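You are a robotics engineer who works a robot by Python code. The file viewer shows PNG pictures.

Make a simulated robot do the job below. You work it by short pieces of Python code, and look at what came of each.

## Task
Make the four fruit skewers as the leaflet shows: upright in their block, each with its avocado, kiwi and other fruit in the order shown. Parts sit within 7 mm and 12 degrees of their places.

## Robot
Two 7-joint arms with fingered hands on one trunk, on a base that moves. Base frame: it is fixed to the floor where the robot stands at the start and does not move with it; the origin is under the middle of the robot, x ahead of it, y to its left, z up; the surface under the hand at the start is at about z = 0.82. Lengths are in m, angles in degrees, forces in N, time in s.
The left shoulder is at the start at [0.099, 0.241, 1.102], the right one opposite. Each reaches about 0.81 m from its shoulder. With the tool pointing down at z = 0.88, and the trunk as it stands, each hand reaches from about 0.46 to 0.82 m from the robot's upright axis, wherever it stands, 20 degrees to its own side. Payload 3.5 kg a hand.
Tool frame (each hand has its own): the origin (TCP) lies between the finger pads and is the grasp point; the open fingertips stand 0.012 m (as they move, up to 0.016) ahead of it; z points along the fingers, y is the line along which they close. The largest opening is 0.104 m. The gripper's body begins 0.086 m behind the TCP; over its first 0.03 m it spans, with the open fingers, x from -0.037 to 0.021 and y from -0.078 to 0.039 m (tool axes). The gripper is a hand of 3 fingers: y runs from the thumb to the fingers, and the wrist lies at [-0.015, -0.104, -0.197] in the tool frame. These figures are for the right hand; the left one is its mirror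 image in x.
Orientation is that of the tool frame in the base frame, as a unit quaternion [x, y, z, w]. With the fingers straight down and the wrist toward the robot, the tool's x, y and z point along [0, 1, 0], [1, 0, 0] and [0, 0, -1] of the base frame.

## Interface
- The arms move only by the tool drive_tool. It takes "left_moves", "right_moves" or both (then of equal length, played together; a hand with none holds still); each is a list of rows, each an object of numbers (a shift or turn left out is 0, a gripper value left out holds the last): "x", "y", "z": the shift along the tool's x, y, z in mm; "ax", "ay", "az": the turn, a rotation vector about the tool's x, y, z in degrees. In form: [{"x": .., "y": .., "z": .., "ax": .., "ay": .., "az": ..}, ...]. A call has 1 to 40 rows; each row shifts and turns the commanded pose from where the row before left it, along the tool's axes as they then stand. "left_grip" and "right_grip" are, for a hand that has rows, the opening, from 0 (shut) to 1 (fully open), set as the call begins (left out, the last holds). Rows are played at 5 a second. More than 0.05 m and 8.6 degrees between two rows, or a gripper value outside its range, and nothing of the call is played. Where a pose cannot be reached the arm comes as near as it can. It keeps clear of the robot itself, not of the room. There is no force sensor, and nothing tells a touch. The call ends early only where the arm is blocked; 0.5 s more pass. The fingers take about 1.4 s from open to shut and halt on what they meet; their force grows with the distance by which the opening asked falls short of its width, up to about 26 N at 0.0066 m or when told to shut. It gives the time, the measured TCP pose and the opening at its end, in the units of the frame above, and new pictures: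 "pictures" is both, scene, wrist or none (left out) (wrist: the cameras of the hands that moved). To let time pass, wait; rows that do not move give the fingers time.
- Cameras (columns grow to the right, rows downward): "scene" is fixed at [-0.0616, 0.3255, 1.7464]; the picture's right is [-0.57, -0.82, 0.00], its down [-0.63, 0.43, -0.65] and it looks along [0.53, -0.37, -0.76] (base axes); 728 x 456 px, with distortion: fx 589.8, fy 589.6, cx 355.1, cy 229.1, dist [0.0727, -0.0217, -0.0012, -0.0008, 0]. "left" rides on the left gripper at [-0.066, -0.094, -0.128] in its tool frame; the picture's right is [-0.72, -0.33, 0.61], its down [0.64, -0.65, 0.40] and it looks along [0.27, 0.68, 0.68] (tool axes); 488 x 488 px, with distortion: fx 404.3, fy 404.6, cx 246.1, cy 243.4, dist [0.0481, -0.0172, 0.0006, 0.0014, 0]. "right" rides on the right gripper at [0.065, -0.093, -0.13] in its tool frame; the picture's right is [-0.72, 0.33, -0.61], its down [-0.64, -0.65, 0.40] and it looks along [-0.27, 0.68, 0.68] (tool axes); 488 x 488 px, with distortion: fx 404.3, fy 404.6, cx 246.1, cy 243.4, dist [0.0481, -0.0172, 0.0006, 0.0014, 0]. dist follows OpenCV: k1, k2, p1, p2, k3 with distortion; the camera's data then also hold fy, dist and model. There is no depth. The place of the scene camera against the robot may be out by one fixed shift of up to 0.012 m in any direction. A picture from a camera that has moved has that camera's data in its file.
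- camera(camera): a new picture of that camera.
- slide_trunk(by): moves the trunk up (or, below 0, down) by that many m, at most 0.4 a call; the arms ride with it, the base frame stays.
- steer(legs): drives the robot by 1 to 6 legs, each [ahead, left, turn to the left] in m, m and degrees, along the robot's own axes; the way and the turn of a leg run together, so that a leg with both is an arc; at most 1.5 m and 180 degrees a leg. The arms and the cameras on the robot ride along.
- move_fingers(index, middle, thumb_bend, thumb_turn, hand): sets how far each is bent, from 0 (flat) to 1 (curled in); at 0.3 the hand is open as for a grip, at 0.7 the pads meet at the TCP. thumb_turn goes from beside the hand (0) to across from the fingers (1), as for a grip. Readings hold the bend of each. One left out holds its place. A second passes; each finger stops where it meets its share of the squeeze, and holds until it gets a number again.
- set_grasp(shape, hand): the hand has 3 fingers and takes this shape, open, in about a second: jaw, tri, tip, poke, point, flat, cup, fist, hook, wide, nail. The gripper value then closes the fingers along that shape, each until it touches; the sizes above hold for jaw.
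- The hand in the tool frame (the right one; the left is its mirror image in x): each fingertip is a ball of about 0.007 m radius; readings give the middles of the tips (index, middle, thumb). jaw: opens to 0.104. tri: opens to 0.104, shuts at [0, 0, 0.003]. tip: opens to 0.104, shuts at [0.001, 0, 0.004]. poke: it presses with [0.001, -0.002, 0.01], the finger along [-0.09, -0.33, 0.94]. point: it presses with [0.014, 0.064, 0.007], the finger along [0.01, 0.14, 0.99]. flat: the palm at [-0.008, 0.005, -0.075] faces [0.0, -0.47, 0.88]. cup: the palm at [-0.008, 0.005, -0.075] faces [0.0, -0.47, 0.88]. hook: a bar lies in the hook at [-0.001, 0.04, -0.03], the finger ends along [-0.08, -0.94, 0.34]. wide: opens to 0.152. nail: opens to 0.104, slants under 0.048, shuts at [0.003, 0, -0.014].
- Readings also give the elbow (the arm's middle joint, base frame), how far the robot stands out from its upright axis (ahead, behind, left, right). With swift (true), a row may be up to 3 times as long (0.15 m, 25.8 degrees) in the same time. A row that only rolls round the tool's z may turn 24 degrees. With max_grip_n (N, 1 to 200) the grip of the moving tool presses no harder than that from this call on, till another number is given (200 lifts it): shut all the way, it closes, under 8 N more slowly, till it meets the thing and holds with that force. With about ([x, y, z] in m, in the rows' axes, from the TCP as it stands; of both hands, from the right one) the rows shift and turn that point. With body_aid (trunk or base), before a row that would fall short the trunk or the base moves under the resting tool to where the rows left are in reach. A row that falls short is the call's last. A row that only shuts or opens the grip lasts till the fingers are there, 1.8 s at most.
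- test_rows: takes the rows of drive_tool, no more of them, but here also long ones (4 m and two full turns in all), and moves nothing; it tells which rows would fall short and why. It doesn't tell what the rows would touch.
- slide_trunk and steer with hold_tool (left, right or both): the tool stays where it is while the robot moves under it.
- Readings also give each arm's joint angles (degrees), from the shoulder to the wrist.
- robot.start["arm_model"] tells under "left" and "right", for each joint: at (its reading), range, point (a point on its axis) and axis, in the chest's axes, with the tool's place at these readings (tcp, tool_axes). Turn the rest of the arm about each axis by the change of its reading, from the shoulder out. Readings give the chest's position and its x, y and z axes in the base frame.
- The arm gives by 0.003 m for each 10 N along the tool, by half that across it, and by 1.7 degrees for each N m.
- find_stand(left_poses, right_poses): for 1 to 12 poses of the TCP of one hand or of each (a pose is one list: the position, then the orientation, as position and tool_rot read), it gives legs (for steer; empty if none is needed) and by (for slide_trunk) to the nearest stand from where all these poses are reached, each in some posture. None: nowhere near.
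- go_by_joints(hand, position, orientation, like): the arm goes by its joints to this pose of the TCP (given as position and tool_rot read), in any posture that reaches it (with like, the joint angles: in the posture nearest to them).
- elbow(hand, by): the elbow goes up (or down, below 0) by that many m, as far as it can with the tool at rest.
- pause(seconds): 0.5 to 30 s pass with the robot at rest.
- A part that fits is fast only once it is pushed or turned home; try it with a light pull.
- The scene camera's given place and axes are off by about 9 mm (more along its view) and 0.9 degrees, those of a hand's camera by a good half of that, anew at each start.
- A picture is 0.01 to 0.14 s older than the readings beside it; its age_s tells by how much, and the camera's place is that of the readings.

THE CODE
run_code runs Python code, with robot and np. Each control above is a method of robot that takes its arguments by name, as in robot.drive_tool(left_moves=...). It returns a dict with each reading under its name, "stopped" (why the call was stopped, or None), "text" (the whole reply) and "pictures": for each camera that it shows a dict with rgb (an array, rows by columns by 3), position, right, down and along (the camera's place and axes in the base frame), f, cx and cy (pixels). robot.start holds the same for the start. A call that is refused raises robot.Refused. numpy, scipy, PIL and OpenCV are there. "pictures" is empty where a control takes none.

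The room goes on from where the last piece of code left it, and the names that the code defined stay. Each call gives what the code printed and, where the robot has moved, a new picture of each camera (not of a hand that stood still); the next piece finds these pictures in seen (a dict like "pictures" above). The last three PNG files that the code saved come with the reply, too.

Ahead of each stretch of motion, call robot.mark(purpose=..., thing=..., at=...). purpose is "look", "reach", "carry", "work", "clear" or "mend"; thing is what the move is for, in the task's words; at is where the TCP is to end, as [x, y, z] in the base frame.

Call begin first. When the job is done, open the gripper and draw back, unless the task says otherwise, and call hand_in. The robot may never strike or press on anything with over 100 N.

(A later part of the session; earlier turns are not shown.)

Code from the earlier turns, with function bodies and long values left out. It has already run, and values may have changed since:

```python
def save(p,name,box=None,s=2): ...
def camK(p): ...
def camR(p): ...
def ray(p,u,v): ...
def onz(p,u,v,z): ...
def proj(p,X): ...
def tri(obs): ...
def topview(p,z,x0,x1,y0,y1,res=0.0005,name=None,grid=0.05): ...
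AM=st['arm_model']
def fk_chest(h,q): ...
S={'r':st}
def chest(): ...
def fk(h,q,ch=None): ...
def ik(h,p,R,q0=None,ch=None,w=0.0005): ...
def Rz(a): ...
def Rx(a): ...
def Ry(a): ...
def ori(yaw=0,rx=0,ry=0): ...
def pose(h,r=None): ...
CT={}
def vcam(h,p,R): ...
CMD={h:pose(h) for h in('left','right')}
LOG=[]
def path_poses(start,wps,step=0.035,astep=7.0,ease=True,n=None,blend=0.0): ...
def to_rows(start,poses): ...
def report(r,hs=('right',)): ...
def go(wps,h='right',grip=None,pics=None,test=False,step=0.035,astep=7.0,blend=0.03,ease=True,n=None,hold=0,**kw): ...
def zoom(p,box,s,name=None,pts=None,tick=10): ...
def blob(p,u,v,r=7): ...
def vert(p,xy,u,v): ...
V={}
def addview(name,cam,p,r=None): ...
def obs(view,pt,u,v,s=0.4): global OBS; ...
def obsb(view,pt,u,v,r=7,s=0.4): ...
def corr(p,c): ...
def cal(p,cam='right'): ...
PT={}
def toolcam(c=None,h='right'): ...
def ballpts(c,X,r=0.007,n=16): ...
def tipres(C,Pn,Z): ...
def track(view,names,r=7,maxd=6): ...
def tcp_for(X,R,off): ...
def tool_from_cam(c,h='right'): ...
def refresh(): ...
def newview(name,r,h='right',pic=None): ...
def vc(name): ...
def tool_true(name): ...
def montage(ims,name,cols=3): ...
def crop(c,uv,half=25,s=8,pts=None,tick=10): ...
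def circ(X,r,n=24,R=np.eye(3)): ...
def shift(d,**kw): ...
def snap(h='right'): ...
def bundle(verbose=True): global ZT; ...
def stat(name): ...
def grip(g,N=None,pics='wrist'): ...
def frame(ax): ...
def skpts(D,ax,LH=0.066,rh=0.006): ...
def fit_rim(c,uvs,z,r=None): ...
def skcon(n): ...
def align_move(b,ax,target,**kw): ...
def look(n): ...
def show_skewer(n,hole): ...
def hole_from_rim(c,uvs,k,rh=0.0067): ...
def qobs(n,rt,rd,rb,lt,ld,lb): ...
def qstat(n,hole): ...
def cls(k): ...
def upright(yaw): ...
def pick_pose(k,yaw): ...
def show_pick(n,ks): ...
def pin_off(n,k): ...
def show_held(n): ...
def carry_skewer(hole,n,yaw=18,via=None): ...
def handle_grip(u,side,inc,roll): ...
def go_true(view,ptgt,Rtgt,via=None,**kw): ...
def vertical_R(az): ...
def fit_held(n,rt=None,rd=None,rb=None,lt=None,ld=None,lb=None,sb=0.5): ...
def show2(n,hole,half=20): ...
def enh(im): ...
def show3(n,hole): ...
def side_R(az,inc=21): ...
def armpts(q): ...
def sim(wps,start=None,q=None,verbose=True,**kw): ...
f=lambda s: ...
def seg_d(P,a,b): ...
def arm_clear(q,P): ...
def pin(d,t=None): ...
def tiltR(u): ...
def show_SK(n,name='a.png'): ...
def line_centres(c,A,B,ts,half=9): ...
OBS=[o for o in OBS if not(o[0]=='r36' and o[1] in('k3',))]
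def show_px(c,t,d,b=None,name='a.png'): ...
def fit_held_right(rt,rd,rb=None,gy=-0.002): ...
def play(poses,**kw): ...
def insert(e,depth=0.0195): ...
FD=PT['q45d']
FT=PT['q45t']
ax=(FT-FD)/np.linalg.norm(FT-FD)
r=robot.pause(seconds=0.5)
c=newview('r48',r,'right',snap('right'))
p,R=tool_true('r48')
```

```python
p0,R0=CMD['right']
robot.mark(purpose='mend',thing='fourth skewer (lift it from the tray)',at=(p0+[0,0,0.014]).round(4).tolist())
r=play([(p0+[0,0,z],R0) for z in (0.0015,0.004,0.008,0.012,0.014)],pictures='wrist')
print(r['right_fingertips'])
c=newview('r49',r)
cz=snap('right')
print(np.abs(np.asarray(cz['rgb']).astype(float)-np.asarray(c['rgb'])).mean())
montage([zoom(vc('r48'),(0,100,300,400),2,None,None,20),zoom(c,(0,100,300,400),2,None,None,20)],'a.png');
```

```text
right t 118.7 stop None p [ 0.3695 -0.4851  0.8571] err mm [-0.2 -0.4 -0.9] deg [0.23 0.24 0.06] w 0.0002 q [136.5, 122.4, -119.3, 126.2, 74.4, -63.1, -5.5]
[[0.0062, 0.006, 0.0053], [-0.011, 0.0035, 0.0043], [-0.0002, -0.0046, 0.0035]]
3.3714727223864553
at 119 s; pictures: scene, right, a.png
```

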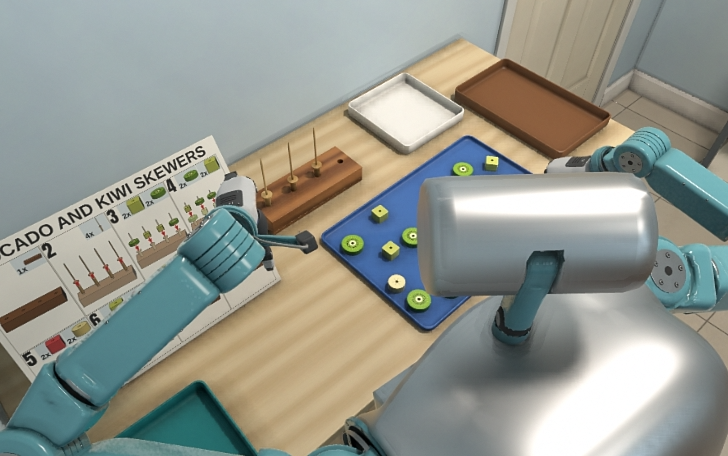

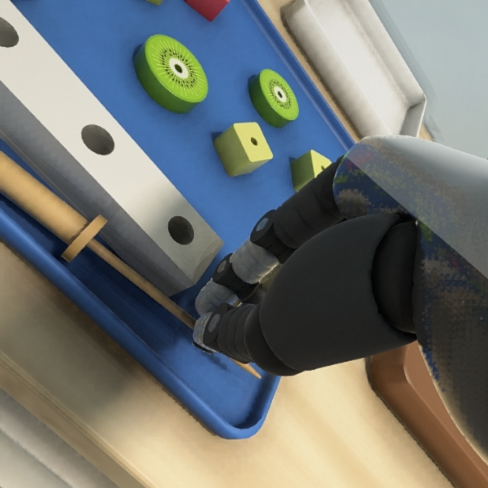

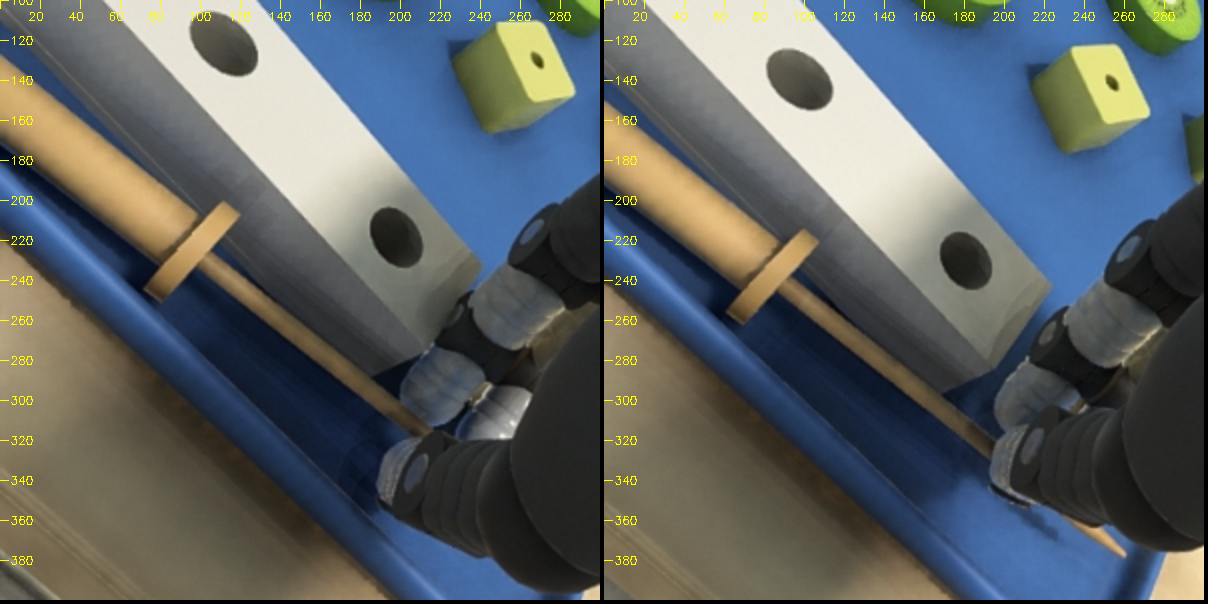

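```python
c=vc('r49')
for k in ['k2','k1','a2']:
    u,v=proj(c,PT[k]); b=blob(c,u,v,6); print(k,(u,v),b); obs('r49',k,b[0],b[1])
for k in ['o3','o4']: print(k,proj(c,PT[k]))
obs('r49','o4',180.7,230.0,0.6); obs('r49','o3',97.5,139.3,0.6)
bundle()
c=vc('r49')
FD=PT['q45d']; FT=PT['q45t']; ax=(FT-FD)/np.linalg.norm(FT-FD)
zoom(c,(0,130,320,450),3,'a.png',proj(c,skpts(FD,ax,0.06)),20)
print([ (k,np.round(V[k]['cmd'][0],3).tolist()) for k in V if k[0]=='r' and k[1:].isdigit() and int(k[1:])>=28 and 'cmd' in V[k]])
```

```text
k2 (np.float64(176.44003601065378), np.float64(69.31329473676232)) (np.float64(178.01), np.float64(68.1), np.float64(7.5))
k1 (np.float64(278.12553135624495), np.float64(94.87110735691115)) (np.float64(279.48), np.float64(94.11), np.float64(4.6))
a2 (np.float64(251.96222134629713), np.float64(142.0776412857053)) (np.float64(253.65), np.float64(141.05), np.float64(6.6))
o3 [ 95.293  141.2342]
o4 [178.4643 231.5841]
right [6.8 1.8 1. ] [-0.1   0.32 -0.4 ] +- [0.3 0.3 0.4] [0.05 0.06 0.05]
{'a': 0.8448, 'b': 0.8408, 'h': 0.8597, 'k': 0.8369, 'o': 0.8499, 'r': 0.8447, 'sd': 0.89, 'st': 0.9877, 'zd': 0.8897, 'zt': 0.9872} cost 93.9 n 397
big [('r16', 'q16b', [1.6, -1.3]), ('r18', 'q18b', [1.5, -0.7]), ('r25', 'q24t', [-2.3, -1.4]), ('r30', 'q30t', [4.9, 0.8]), ('r6', 's2t', [-0.4, -1.0])]
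[('r28', [0.724, -0.138, 0.927]), ('r29', [0.38, -0.41, 1.07]), ('r30', [0.367, -0.483, 0.878]), ('r31', [0.367, -0.483, 0.845]), ('r32', [0.367, -0.483, 0.845]), ('r33', [0.365, -0.479, 0.895]), ('r34', [0.357, -0.414, 1.003]), ('r35', [0.372, -0.298, 0.996]), ('r36', [0.364, -0.323, 0.883]), ('r37', [0.37, -0.3, 0.871]), ('r38', [0.371, -0.301, 0.872]), ('r39', [0.371, -0.301, 0.884]), ('r40', [0.372, -0.301, 0.889]), ('r41', [0.721, -0.141, 0.913]), ('r42', [0.72, -0.14, 0.906]), ('r43', [0.721, -0.141, 0.883]), ('r44', [0.721, -0.141, 0.883]), ('r45', [0.372, -0.509, 0.872]), ('r46', [0.372, -0.482, 0.867]), ('r47', [0.37, -0.485, 0.844]), ('r48', [0.37, -0.485, 0.844]), ('r49', [0.37, -0.485, 0.858])]
at 119 s; pictures: a.png
```

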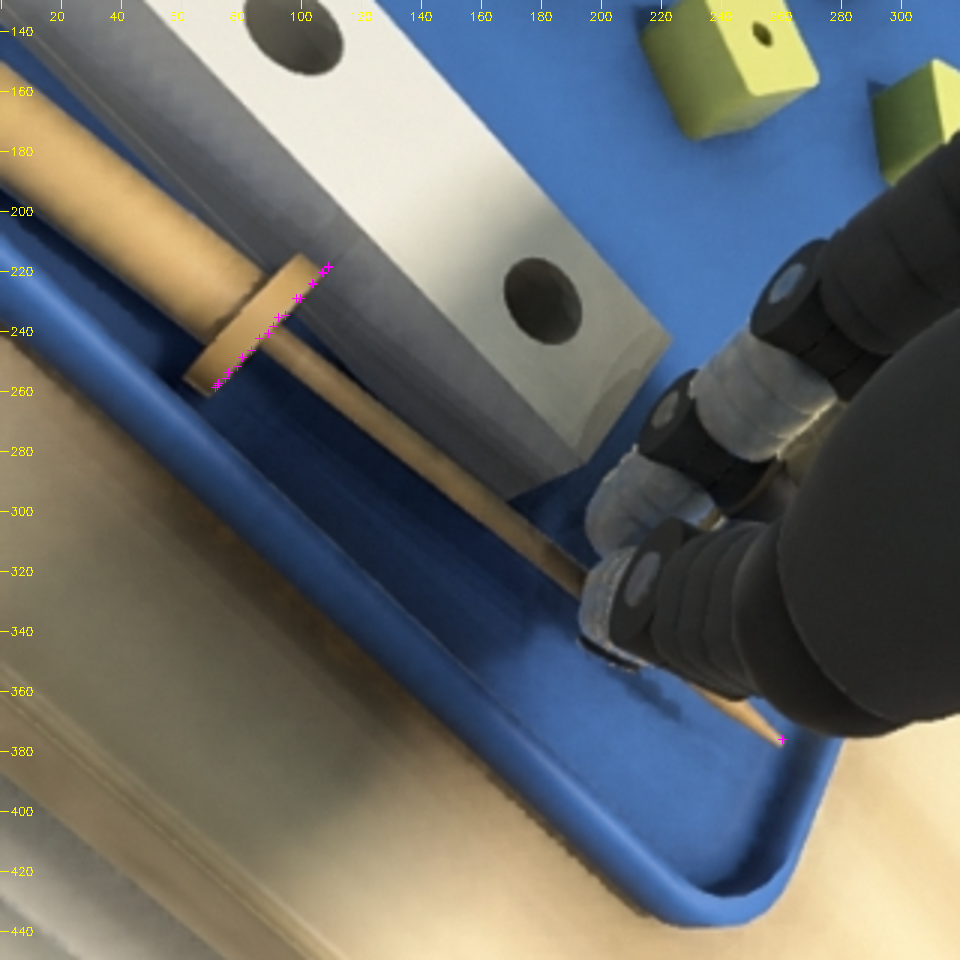

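```python
ims=[]
for v in ['r49','r46','r45']:
    ims.append(topview(vc(v),0.831,0.31,0.47,-0.56,-0.34,0.00035,None,0.02))
for v in ['r34','r33','r29']:
    ims.append(topview(vc(v),0.831,0.31,0.47,-0.56,-0.34,0.00035,None,0.02))
montage(ims,'a.png',cols=3)
```

```text
at 119 s; pictures: a.png
```

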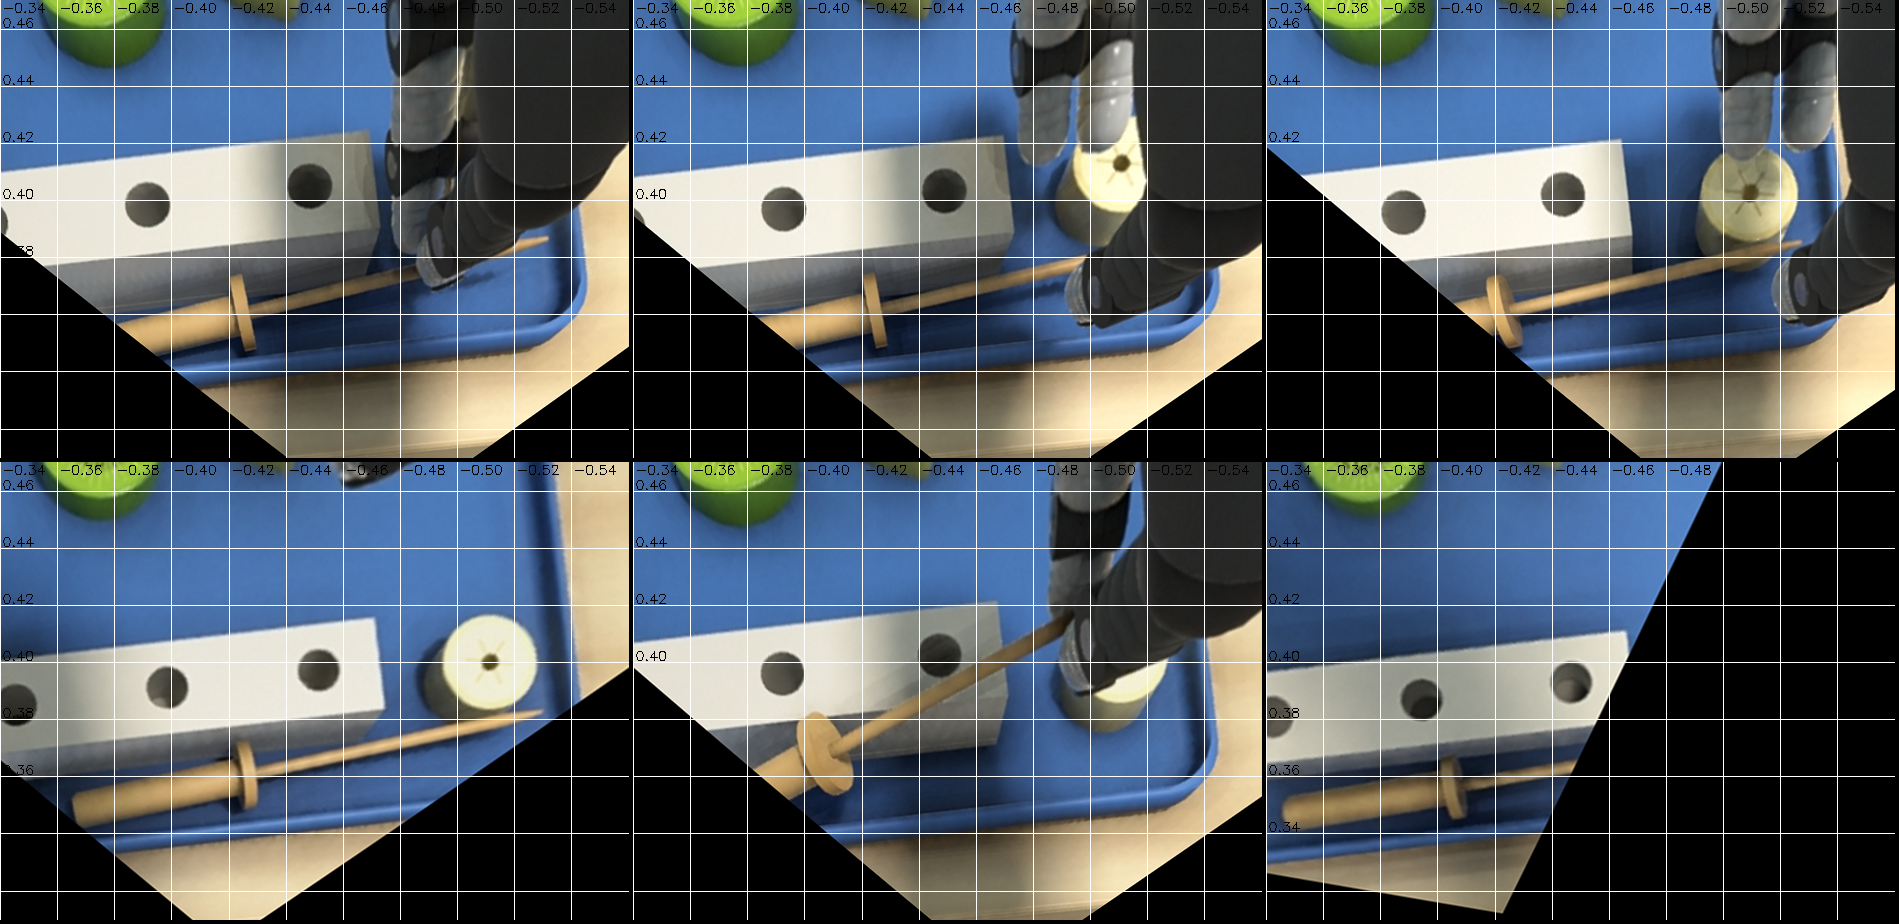

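```python
print(AM['right']['range'])
def R_from_u(u,az):
    u=np.array(u,float); u/=np.linalg.norm(u); z=np.array([0,0,1.]); f=z-u*(z@u); f/=np.linalg.norm(f)
    a=np.radians(az); F=np.array([np.cos(a),np.sin(a),0]); U=np.array([0,0,1.])
    return np.c_[F,np.cross(U,F),U]@np.c_[f,np.cross(u,f),u].T
def u_of(th,ph,sg=-1):
    th,ph=np.radians([th,ph]); return np.array([sg*np.cos(th)*np.cos(ph),-np.sin(th)*np.cos(ph),-np.sin(ph)])
rg=np.array(AM['right']['range']); rs=np.random.RandomState(0)
for th,ph in [(15,10)]:
  for az in (-30,-10,10,30,50,70,90):
    R=R_from_u(u_of(th,ph),az); p=PT['h4']+[0,0,0.024]
    sols=[]
    for k in range(14):
        q0=S['r']['right_joint angles'] if k==0 else rg[:,0]+rs.rand(7)*(rg[:,1]-rg[:,0])
        q,ep,er=ik('right',p,R,q0)
        if ep<1 and er<1:
            _,_,J=fk('right',q); sols.append((J[3][2],q,J,k))
    sols.sort(key=lambda s:-s[0])
    print(az,len(sols),'cam',(p+R@CT['right'][0]).round(3))
    for s in sols[:3]: print('   ',s[3],np.round(s[1]),'elbow',s[2][3].round(3),'wrist',s[2][5].round(3))
```

```text
[[-66.0, 170.0], [-23.0, 147.0], [-147.0, 147.0], [2.0, 144.0], [-164.0, 164.0], [-115.0, 115.0], [-172.0, 172.0]]
-30 8 cam [ 0.557 -0.225  0.868]
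    0 [  99.   35. -112.   92.   -3.  -48.   11.] elbow [ 0.36  -0.393  1.074] wrist [ 0.516 -0.191  0.959]
    12 [ 83.  37. -89.  92.  -3. -48.  -8.] elbow [ 0.341 -0.402  1.016] wrist [ 0.516 -0.191  0.959]
    9 [ 75.  37. -78.  92.  -2. -47. -17.] elbow [ 0.331 -0.399  0.989] wrist [ 0.516 -0.191  0.959]
-10 8 cam [ 0.575 -0.282  0.868]
    0 [ 119.   30. -147.   90.  140.   33. -117.] elbow [ 0.363 -0.381  1.155] wrist [ 0.525 -0.264  0.959]
    10 [-65. 145.  42.  90. -37. -28.  53.] elbow [ 0.355 -0.4    1.135] wrist [ 0.525 -0.264  0.959]
    8 [ 102.   43. -117.   90.  154.   22. -153.] elbow [ 0.338 -0.427  1.088] wrist [ 0.525 -0.264  0.959]
10 9 cam [ 0.612 -0.328  0.868]
    1 [116. -10. 147.  77. 132.  79. -51.] elbow [ 0.396 -0.203  1.149] wrist [ 0.559 -0.328  0.959]
    7 [-63. 147.  31.  77.  79.  33. -66.] elbow [ 0.358 -0.393  1.143] wrist [ 0.559 -0.328  0.959]
    13 [ 116.   34. -147.   77.   77.   32.  -65.] elbow [ 0.356 -0.398  1.139] wrist [ 0.559 -0.328  0.959]
30 9 cam [ 0.663 -0.36   0.868]
    6 [108.   2. 147.  50. -68. -88. 137.] elbow [ 0.401 -0.266  1.104] wrist [ 0.612 -0.378  0.959]
    0 [ 102.   34. -129.   50.   27.   55.  -30.] elbow [ 0.362 -0.391  1.083] wrist [ 0.612 -0.378  0.959]
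    13 [ 99.  -6. 121.  50. 138.  98. -36.] elbow [ 0.4   -0.234  1.071] wrist [ 0.612 -0.378  0.959]
50 0 cam [ 0.721 -0.372  0.868]
70 0 cam [ 0.78  -0.363  0.868]
90 0 cam [ 0.832 -0.335  0.868]
at 119 s; pictures: none, as the robot has not moved
```

```python
seenb=set()
for r in LOG:
    if 'right_bend' in r:
        key=tuple(r['right_bend'])
        if key not in seenb:
            seenb.add(key); print(r['clock'],r['right_width'],r['right_bend'],r['right_fingertips'])
c=vc('r49')
for z in (0.82,0.835,0.845): print(z,[onz(c,u,v,z).round(3) for u,v in [(366,365),(378,345),(420,430),(440,480)]])
sc=cal(seen['scene'],'scene') if 'scene' in seen else None
montage([topview(sc,0.84,0.30,0.90,-0.85,-0.10,0.0008,None,0.05)],'a.png')
```

```text
7.8 0.0307 [0.58, 0.93, 0.59, 1.0] [[0.0004, 0.0225, 0.0036], [-0.0091, -0.004, -0.047], [-0.0006, -0.0227, 0.0032]]
12.9 0.0 [0.69, 1.0, 0.7, 1.0] [[0.0022, 0.0065, 0.0039], [-0.0089, -0.0028, -0.0584], [-0.0001, -0.0061, 0.0026]]
22.2 0.0 [0.71, 1.0, 0.7, 1.0] [[0.0015, 0.0043, 0.0032], [-0.0089, -0.0028, -0.0584], [0.0015, -0.0029, 0.0017]]
24.9 0.0326 [0.57, 0.93, 0.58, 1.0] [[-0.0008, 0.0232, 0.0039], [-0.0088, -0.0045, -0.0467], [0.0, -0.0236, 0.003]]
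42.3 0.0357 [0.57, 0.57, 0.56, 1.0] [[0.0064, 0.0247, 0.0043], [-0.0108, 0.0246, 0.0045], [0.0003, -0.026, 0.003]]
45.0 0.0028 [0.69, 0.7, 0.67, 1.0] [[0.006, 0.0078, 0.0038], [-0.0109, 0.006, 0.0047], [0.0003, -0.0173, 0.0036]]
46.3 0.0041 [0.7, 0.7, 0.66, 1.0] [[0.006, 0.0061, 0.0037], [-0.0109, 0.006, 0.0047], [0.0003, -0.0141, 0.0028]]
49.6 0.0047 [0.7, 0.7, 0.65, 1.0] [[0.0055, 0.0077, 0.0035], [-0.0109, 0.006, 0.0047], [0.0003, -0.0141, 0.0028]]
59.1 0.0384 [0.56, 0.55, 0.55, 1.0] [[0.0059, 0.0263, 0.0038], [-0.0112, 0.0259, 0.0039], [-0.0003, -0.0268, 0.0023]]
64.7 0.0141 [0.65, 0.65, 0.64, 1.0] [[0.0059, 0.0144, 0.0047], [-0.0109, 0.0131, 0.0041], [0.0006, -0.0149, 0.002]]
74.2 0.0179 [0.64, 0.93, 0.62, 1.0] [[0.001, 0.0138, 0.0033], [-0.0084, -0.0035, -0.0471], [-0.0003, -0.0182, 0.0034]]
75.6 0.0111 [0.64, 0.93, 0.66, 1.0] [[0.001, 0.0138, 0.0033], [-0.0099, -0.0041, -0.048], [-0.0005, -0.0128, 0.0035]]
78.8 0.0 [0.66, 0.96, 0.7, 1.0] [[0.0014, 0.0058, 0.0051], [-0.0091, -0.004, -0.0527], [0.0008, -0.0075, 0.0033]]
82.0 0.0 [0.71, 0.96, 0.71, 1.0] [[0.0026, 0.0036, 0.004], [-0.0091, -0.004, -0.0527], [-0.0001, -0.0055, 0.0022]]
85.1 0.0208 [0.73, 0.93, 0.5, 1.0] [[0.0027, 0.0158, -0.0133], [-0.009, -0.0042, -0.0468], [0.0015, -0.0195, -0.0147]]
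86.7 0.0179 [0.72, 0.93, 0.5, 1.0] [[0.0027, 0.0158, -0.0133], [-0.009, -0.0042, -0.0468], [0.0029, -0.0173, -0.0144]]
90.4 0.0307 [0.58, 0.58, 0.58, 1.0] [[0.0048, 0.0212, 0.0045], [-0.0107, 0.0216, 0.0039], [0.0005, -0.0246, 0.0038]]
94.9 0.0045 [0.67, 0.67, 0.68, 1.0] [[0.006, 0.0077, 0.0051], [-0.0106, 0.0112, 0.0041], [-0.0018, -0.0142, 0.0029]]
103.1 0.0028 [0.67, 0.68, 0.68, 1.0] [[0.0056, 0.0079, 0.0047], [-0.0111, 0.0104, 0.0042], [0.0, -0.0142, 0.0038]]
111.4 0.0317 [0.58, 0.58, 0.57, 1.0] [[0.0055, 0.0233, 0.004], [-0.0106, 0.0235, 0.004], [0.0, -0.0226, 0.0028]]
0.82 [array([ 0.478, -0.611,  0.82 ]), array([ 0.505, -0.617,  0.82 ]), array([ 0.486, -0.685,  0.82 ]), array([ 0.469, -0.718,  0.82 ])]
0.835 [array([ 0.459, -0.595,  0.835]), array([ 0.484, -0.6  ,  0.835]), array([ 0.466, -0.663,  0.835]), array([ 0.451, -0.693,  0.835])]
0.845 [array([ 0.446, -0.584,  0.845]), array([ 0.469, -0.589,  0.845]), array([ 0.452, -0.647,  0.845]), array([ 0.439, -0.675,  0.845])]
at 119 s; pictures: a.png
```

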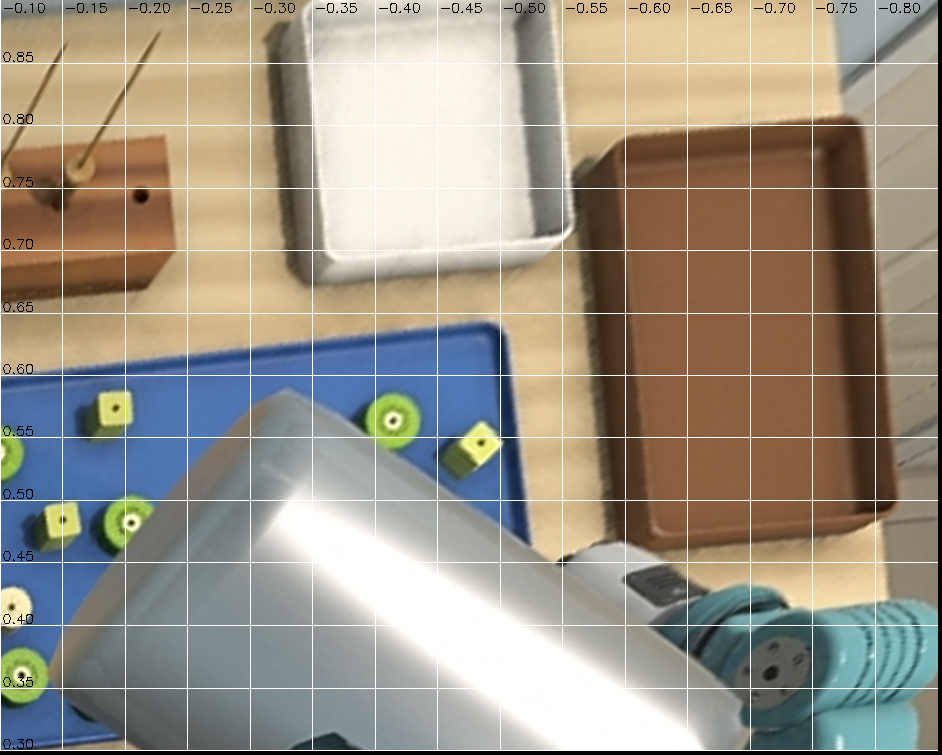

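```python
FD=PT['q45d'].copy(); FT=PT['q45t'].copy(); ax=(FT-FD)/np.linalg.norm(FT-FD)
p,R=tool_true('r49'); pc,Rc=CMD['right']; off=pc-p; print(off)
Rg=Rc
pT=FD+ax*0.083-Rg@np.array([-0.0025,0.003,0.0005])+off
print(pT)
robot.mark(purpose='mend',thing='banana slice (push it aside to free the lane for the skewer)',at=pT.round(4).tolist())
mid=np.r_[pT[:2],pc[2]]
r=play([(pc+[0,0,0.001],Rg),(pc+[0,0,0.001]+(mid-pc)*0.15,Rg),(pc+(mid-pc)*0.6,Rg),(mid+[0,0,-0.002],Rg),(pT+[0,0,0.005],Rg),(pT,Rg)],right_grip=0.11,max_grip_n=8,pictures='wrist')
print(r['right_fingertips'])
c=newview('r50',r)
zoom(c,(0,130,320,450),3,'a.png',proj(c,skpts(FD,ax,0.06)),20);
```

```text
[0.0006 0.0007 0.0008]
[ 0.3712 -0.5056  0.8444]
right t 120.3 stop None p [ 0.3703 -0.5057  0.8458] err mm [-0.9 -0.1  1.4] deg [-0.08  0.05  0.07] w 0.0117 q [137.0, 122.7, -120.6, 121.6, 75.8, -61.2, -10.6]
[[0.0062, 0.0134, 0.0036], [-0.0108, 0.0122, 0.0029], [0.0005, -0.0127, 0.0032]]
at 120 s; pictures: scene, right, a.png
```

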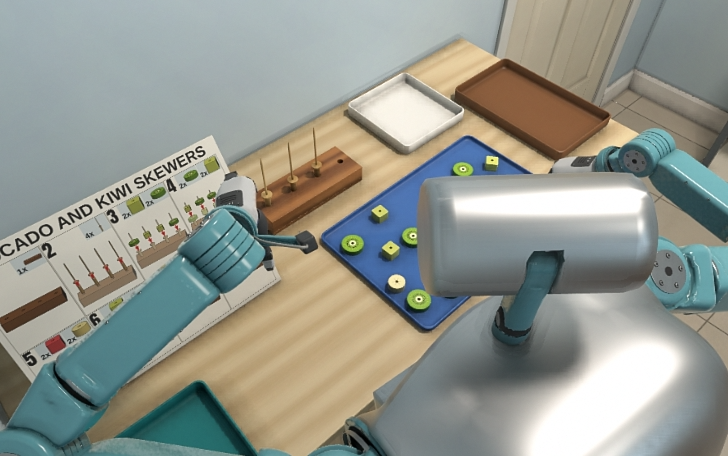

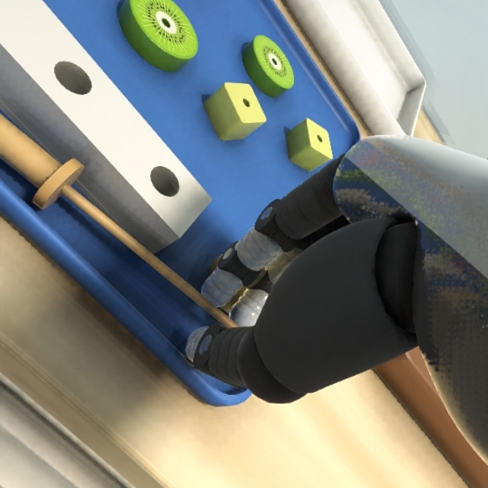

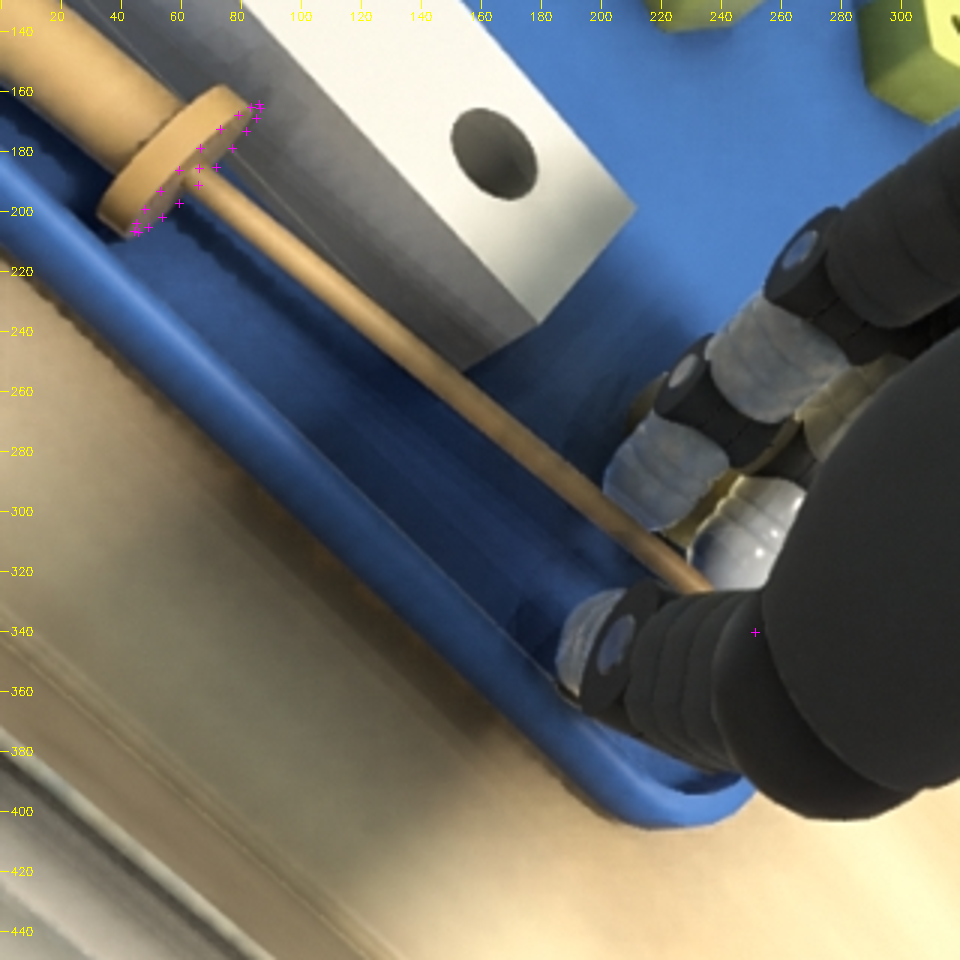

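```python
def reg(view,keys,r=6,tol=5.0,verbose=True):
    c=vc(view)
    for k in keys:
        u,v=proj(c,PT[k])
        if not(8<u<480 and 8<v<480): continue
        rr=r if k[0] not in 'oh' else 22
        b=blob(c,u,v,rr)
        ok=np.hypot(b[0]-u,b[1]-v)<tol
        if verbose: print(k,np.round([u,v],1),[float(x) for x in b],ok)
        if ok: obs(view,k,b[0],b[1],0.4 if k[0] not in 'oh' else 0.7)
reg('r50',['k2','k1','a2','a1','o3','o4'])
bundle(); p,R=stat('r50')
print('balls',[(p+R@np.array(t)).round(4) for t in S['r']['right_fingertips']])
```

```text
k2 [165.8  22.9] [165.63, 22.46, 7.8] True
k1 [274.3  61.4] [274.08, 61.22, 4.7] True
a2 [246.  102.9] [245.93, 102.42, 6.7] True
a1 [319.5 138.4] [319.24, 138.25, 4.9] True
o3 [73.2 79. ] [72.52, 77.51, 33.2] True
o4 [165.  182.2] [164.44, 181.05, 28.7] True
right [6.8 1.8 1.1] [-0.1   0.33 -0.4 ] +- [0.3 0.3 0.4] [0.05 0.06 0.05]
{'a': 0.8448, 'b': 0.8408, 'h': 0.8597, 'k': 0.8369, 'o': 0.85, 'r': 0.8447, 'sd': 0.89, 'st': 0.9877, 'zd': 0.8897, 'zt': 0.9872} cost 94.6 n 403
big [('r16', 'q16b', [1.6, -1.3]), ('r18', 'q18b', [1.5, -0.7]), ('r25', 'q24t', [-2.3, -1.4]), ('r30', 'q30t', [5.0, 0.8]), ('r6', 's2t', [-0.4, -1.0])]
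r50 true [ 0.3701 -0.506   0.8457] true-cmd mm [-1.  -0.3  1.3] [-0.05  0.03 -0.04]
balls [array([ 0.3821, -0.4976,  0.8416]), array([ 0.3842, -0.5144,  0.8437]), array([ 0.3576, -0.5082,  0.8425])]
at 120 s; pictures: none, as the robot has not moved
```

```python
pc,Rc=CMD['right']
r=play([(pc+[-0.0005,0,-0.003],Rc)])
r=robot.move_fingers(index=0.43,middle=0.43,hand='right'); S['r']=r; report(r); print(r['right_fingertips'],r['right_bend'])
c=newview('r51',r,'right',snap('right'))
```

```text
right t 121.0 stop None p [ 0.3713 -0.5063  0.8451] err mm [ 0.6 -0.7  3.7] deg [-0.06 -0.12 -0.08] w 0.011 q [136.9, 122.7, -120.9, 121.6, 75.5, -60.7, -10.5]
right t 122.3 stop None p [ 0.3707 -0.5054  0.8413] err mm [ 0.   0.2 -0.1] deg [ 0.16  0.15 -0.02] w 0.0245 q [136.9, 122.6, -121.2, 121.4, 75.6, -60.8, -10.5]
[[0.0053, 0.028, 0.0052], [-0.0107, 0.0237, 0.0033], [0.0007, -0.0107, 0.002]] [0.53, 0.58, 0.65, 1.0]
at 123 s; pictures: scene, right
```

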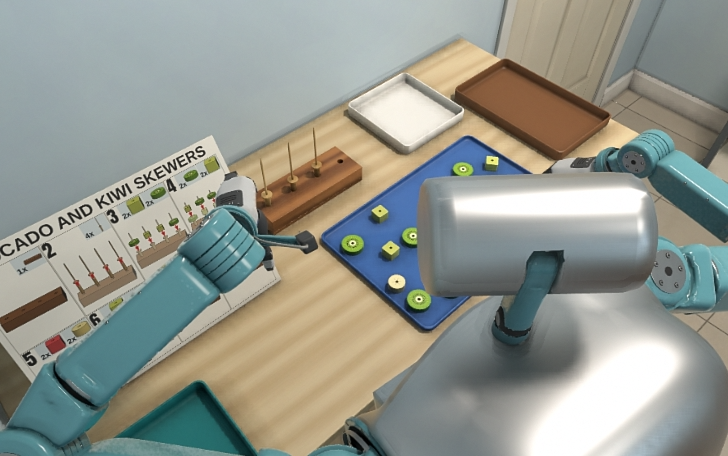

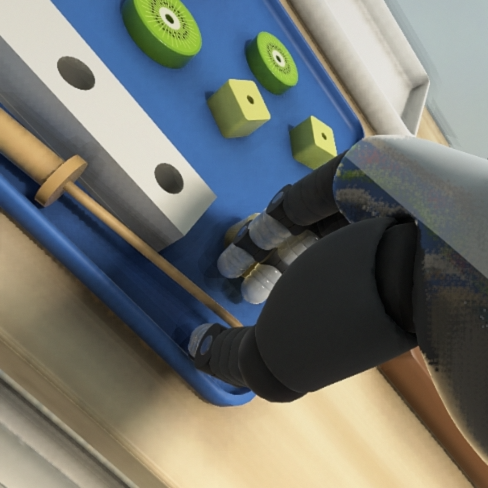

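```python
print(S['r']['text'])
c=cal(snap('right')); p,R=pose('right')
pts=np.vstack([ballpts(c,p+R@np.array(t)) for t in S['r']['right_fingertips']])
montage([zoom(vc('r51'),(170,170,330,380),4.5,None,None,20),enh(zoom(c,(170,170,330,380),4.5,None,pts,20))],'a.png')
```

```text
clock: 122.3
left_position: [0.4682, 0.1174, 1.1051]
left_tool_rot: [0.803, 0.569, 0.01, 0.176]
left_width: 0.1035
left_shape: jaw
left_bend: [0.3, 0.3, 0.3, 0.97]
left_fingertips: [[-0.0058, 0.0575, 0.0029], [0.0117, 0.059, 0.0046], [0.0003, -0.0588, 0.0018]]
left_joint angles: [109.2, 53.4, -59.8, 133.6, 73.4, -79.3, 66.7]
left_elbow: [0.2987, 0.4679, 1.1382]
right_position: [0.3707, -0.5054, 0.8413]
right_tool_rot: [0.635, 0.772, -0.027, 0.032]
right_width: 0.0245
right_shape: fingers
right_bend: [0.53, 0.58, 0.65, 1.0]
right_fingertips: [[0.0053, 0.028, 0.0052], [-0.0107, 0.0237, 0.0033], [0.0007, -0.0107, 0.002]]
right_joint angles: [136.9, 122.6, -121.2, 121.4, 75.6, -60.8, -10.5]
right_elbow: [-0.0106, -0.5099, 1.0114]
trunk travel left (down, up): [-0.2, 0.554]
robot x, y, heading: [0.0001, -0.0026, 0.2]
stands out: [0.54, 0.24, 0.537, 0.589]
chest position: [0.0794, -0.0008, 1.1075]
chest axes: [[0.9753, 0.0003, -0.2208], [0.0, 1.0, 0.0016], [0.2208, -0.0016, 0.9753]]
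at 123 s; pictures: a.png
```

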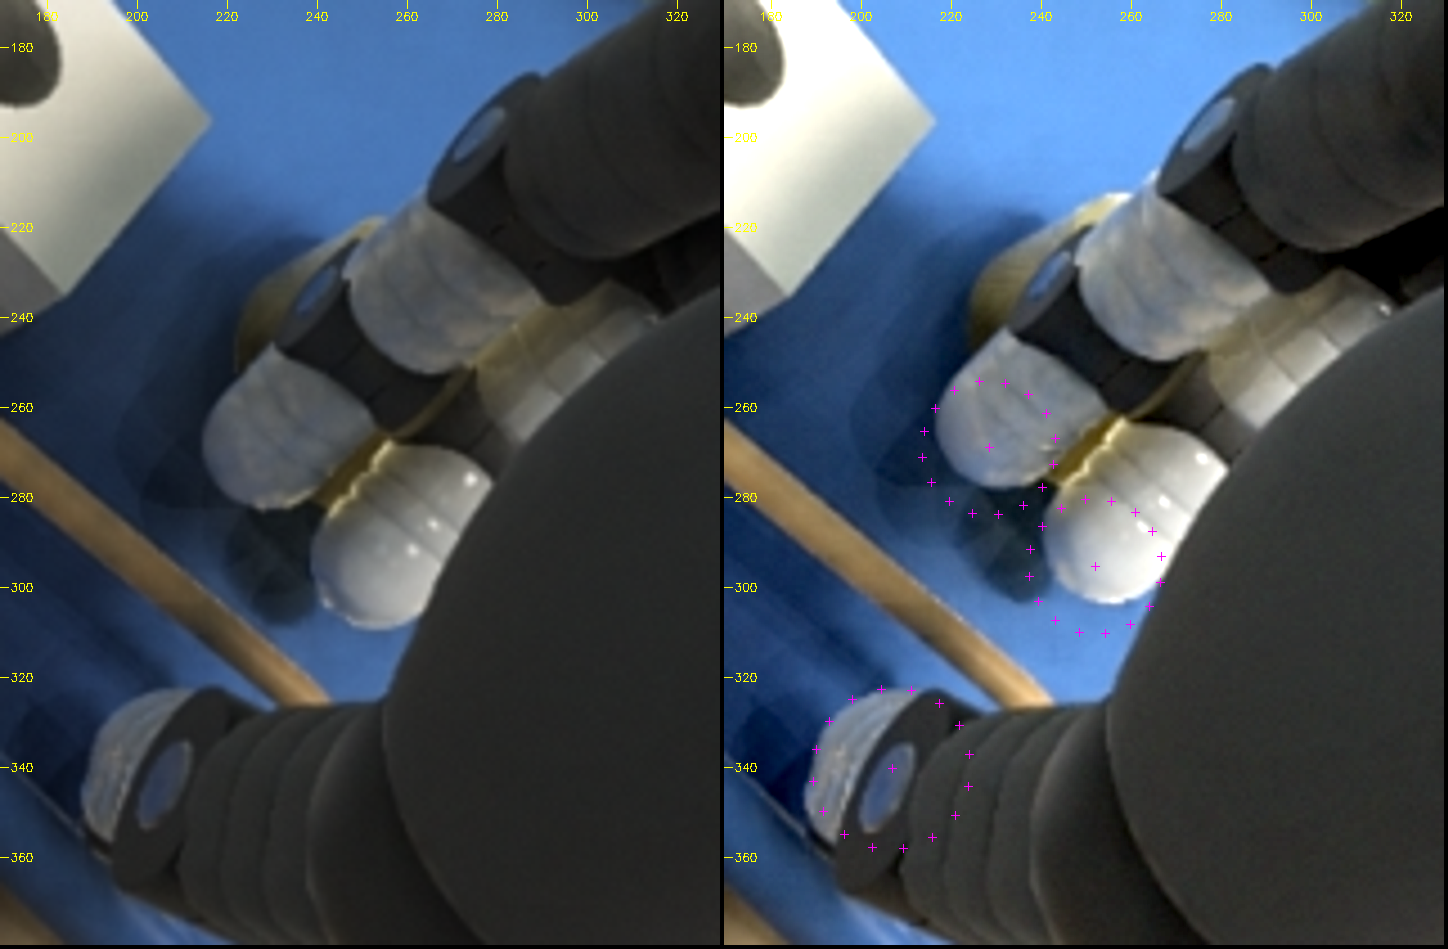

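```python
pic=snap('right'); c=newview('r51',S['r'],'right',pic)
reg('r51',['k2','k1','a2','a1','o3','o4'],verbose=False); bundle(False); p,R=stat('r51'); c=vc('r51')
ims=[]
for X in ([0.420,-0.503],[0.426,-0.502],[0.432,-0.501]):
    pts=proj(c,np.vstack([circ(np.r_[X,0.8408],0.016,30),circ(np.r_[X,0.824],0.016,30)]))
    ims.append(enh(zoom(c,(200,180,320,300),5,None,pts,20)))
montage(ims,'a.png')
```

```text
r51 true [ 0.3706 -0.5058  0.842 ] true-cmd mm [-0.  -0.2  0.6] [0.12 0.17 0.04]
at 123 s; pictures: a.png
```

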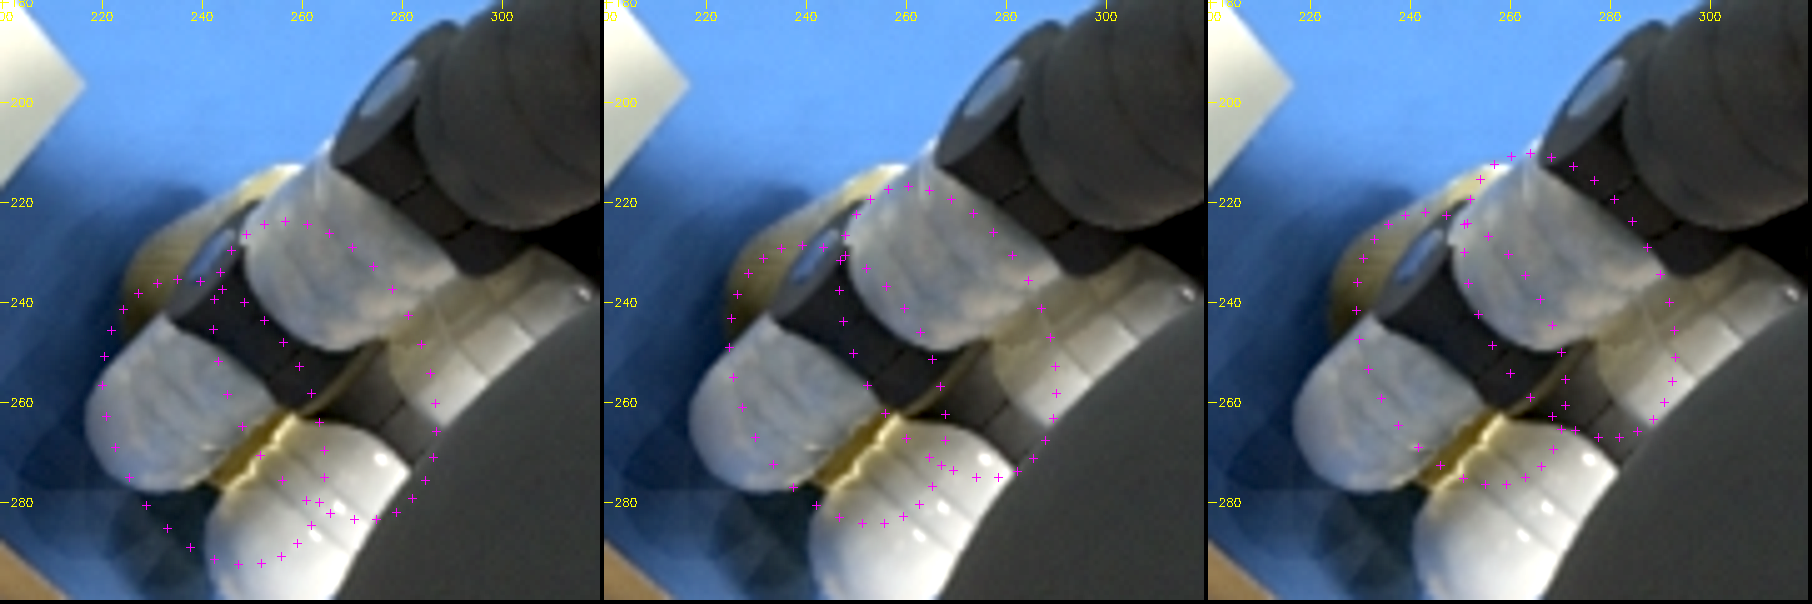

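```python
r=robot.pause(seconds=0.7); S['r']=r; report(r); print(r['right_fingertips'],r['right_bend'])
c=newview('r52',r,'right',snap('right'))
enh_=enh(zoom(c,(170,150,330,360),4.5,None,None,20)); montage([enh_],'a.png')
```

```text
right t 123.4 stop None p [ 0.3707 -0.5053  0.8414] err mm [ 0.   0.3 -0. ] deg [ 0.16  0.15 -0.02] w 0.0364 q [136.9, 122.6, -121.2, 121.4, 75.6, -60.8, -10.5]
[[0.0051, 0.0395, 0.0043], [-0.0109, 0.0386, 0.0026], [0.0007, -0.0107, 0.002]] [0.45, 0.46, 0.66, 1.0]
at 124 s; pictures: scene, right, a.png
```

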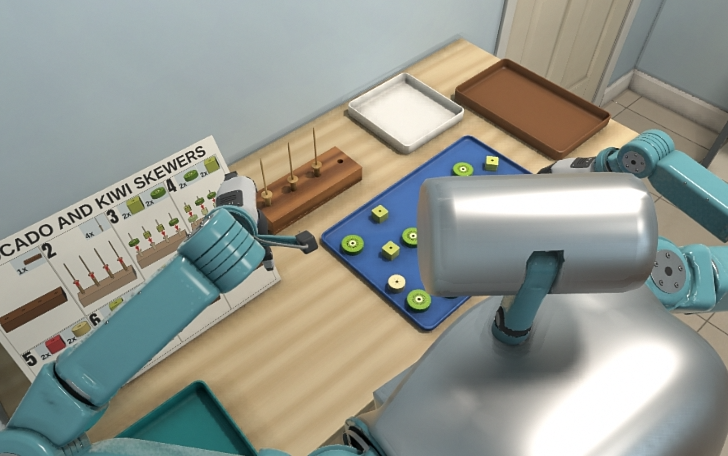

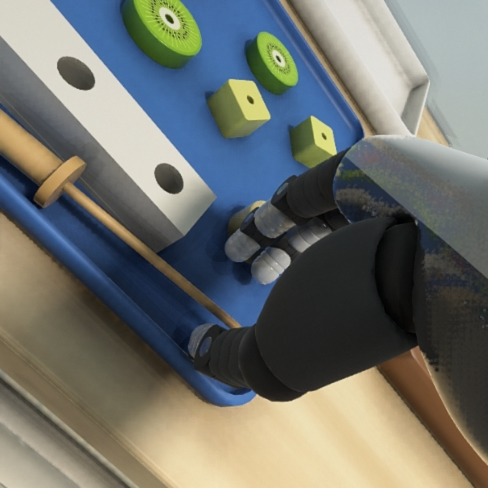

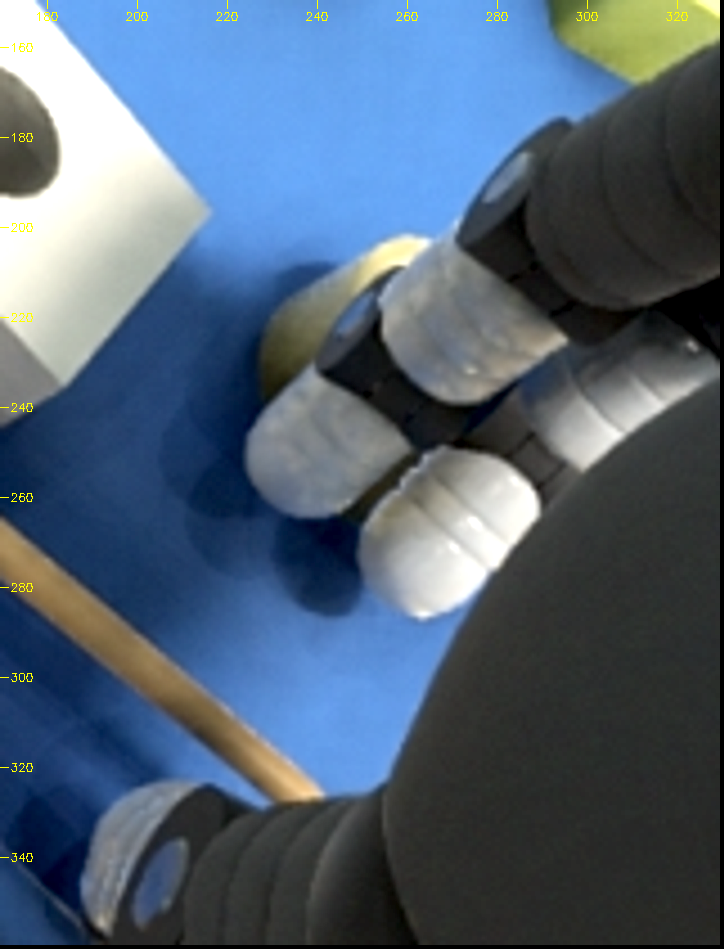

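```python
reg('r52',['k2','k1','a2','a1','o3','o4'],verbose=False); bundle(False); p,R=stat('r52'); c=vc('r52')
FD=PT['q45d'].copy(); FT=PT['q45t'].copy(); ax=(FT-FD)/np.linalg.norm(FT-FD)
for m,e,w in line_centres(c,FD,FT,[0.15,0.3,0.45,0.6,0.75],half=11): 
    print(np.round(m,1),round(e,2),w)
montage([zoom(c,(10,130,120,240),8,None,proj(c,skpts(FD,ax,0.06)),10)],'a.png')
```

```text
r52 true [ 0.3706 -0.5058  0.842 ] true-cmd mm [-0.  -0.2  0.6] [0.12 0.18 0.04]
[ 98.1 211.7] 4.12 10.25
[128.9 237.3] 4.0 10.5
[158.1 261.6] 3.88 10.75
[185.8 284.7] 3.75 10.5
[212.3 306.6] 3.38 9.75
at 124 s; pictures: a.png
```

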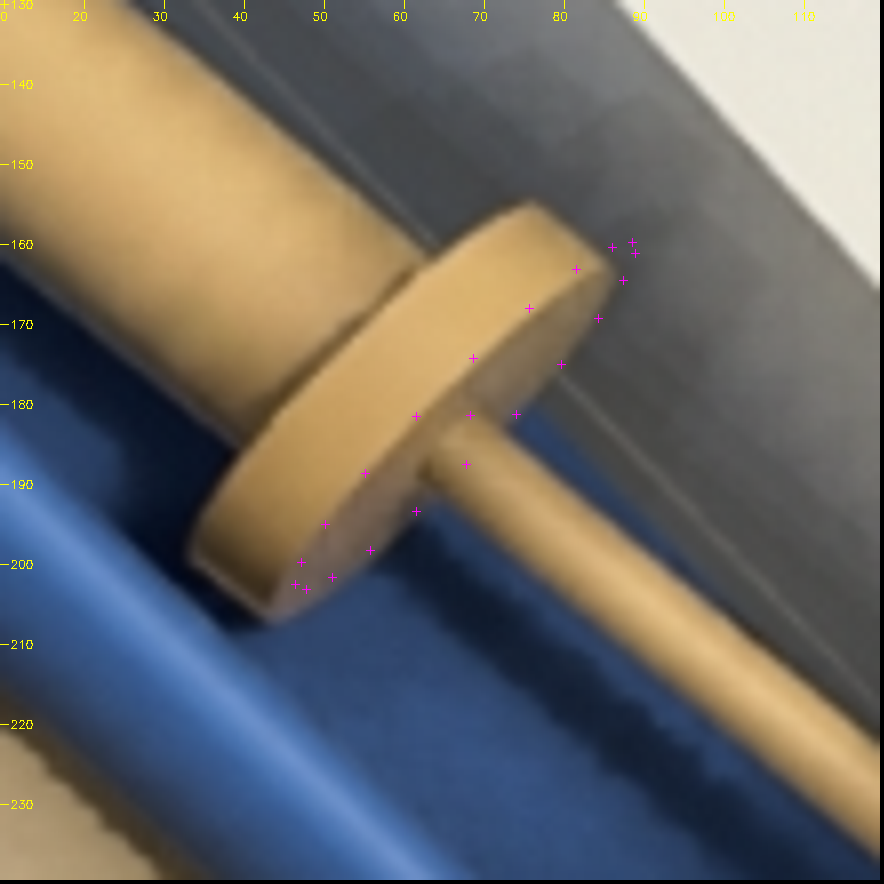

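```python
c=vc('r52')
montage([enh(crop(c,(172,243),24,10,None,5)),enh(crop(c,(238,108),36,7,None,5)),enh(crop(c,(312,143),30,8,None,5))],'a.png')
```

```text
at 124 s; pictures: a.png
```

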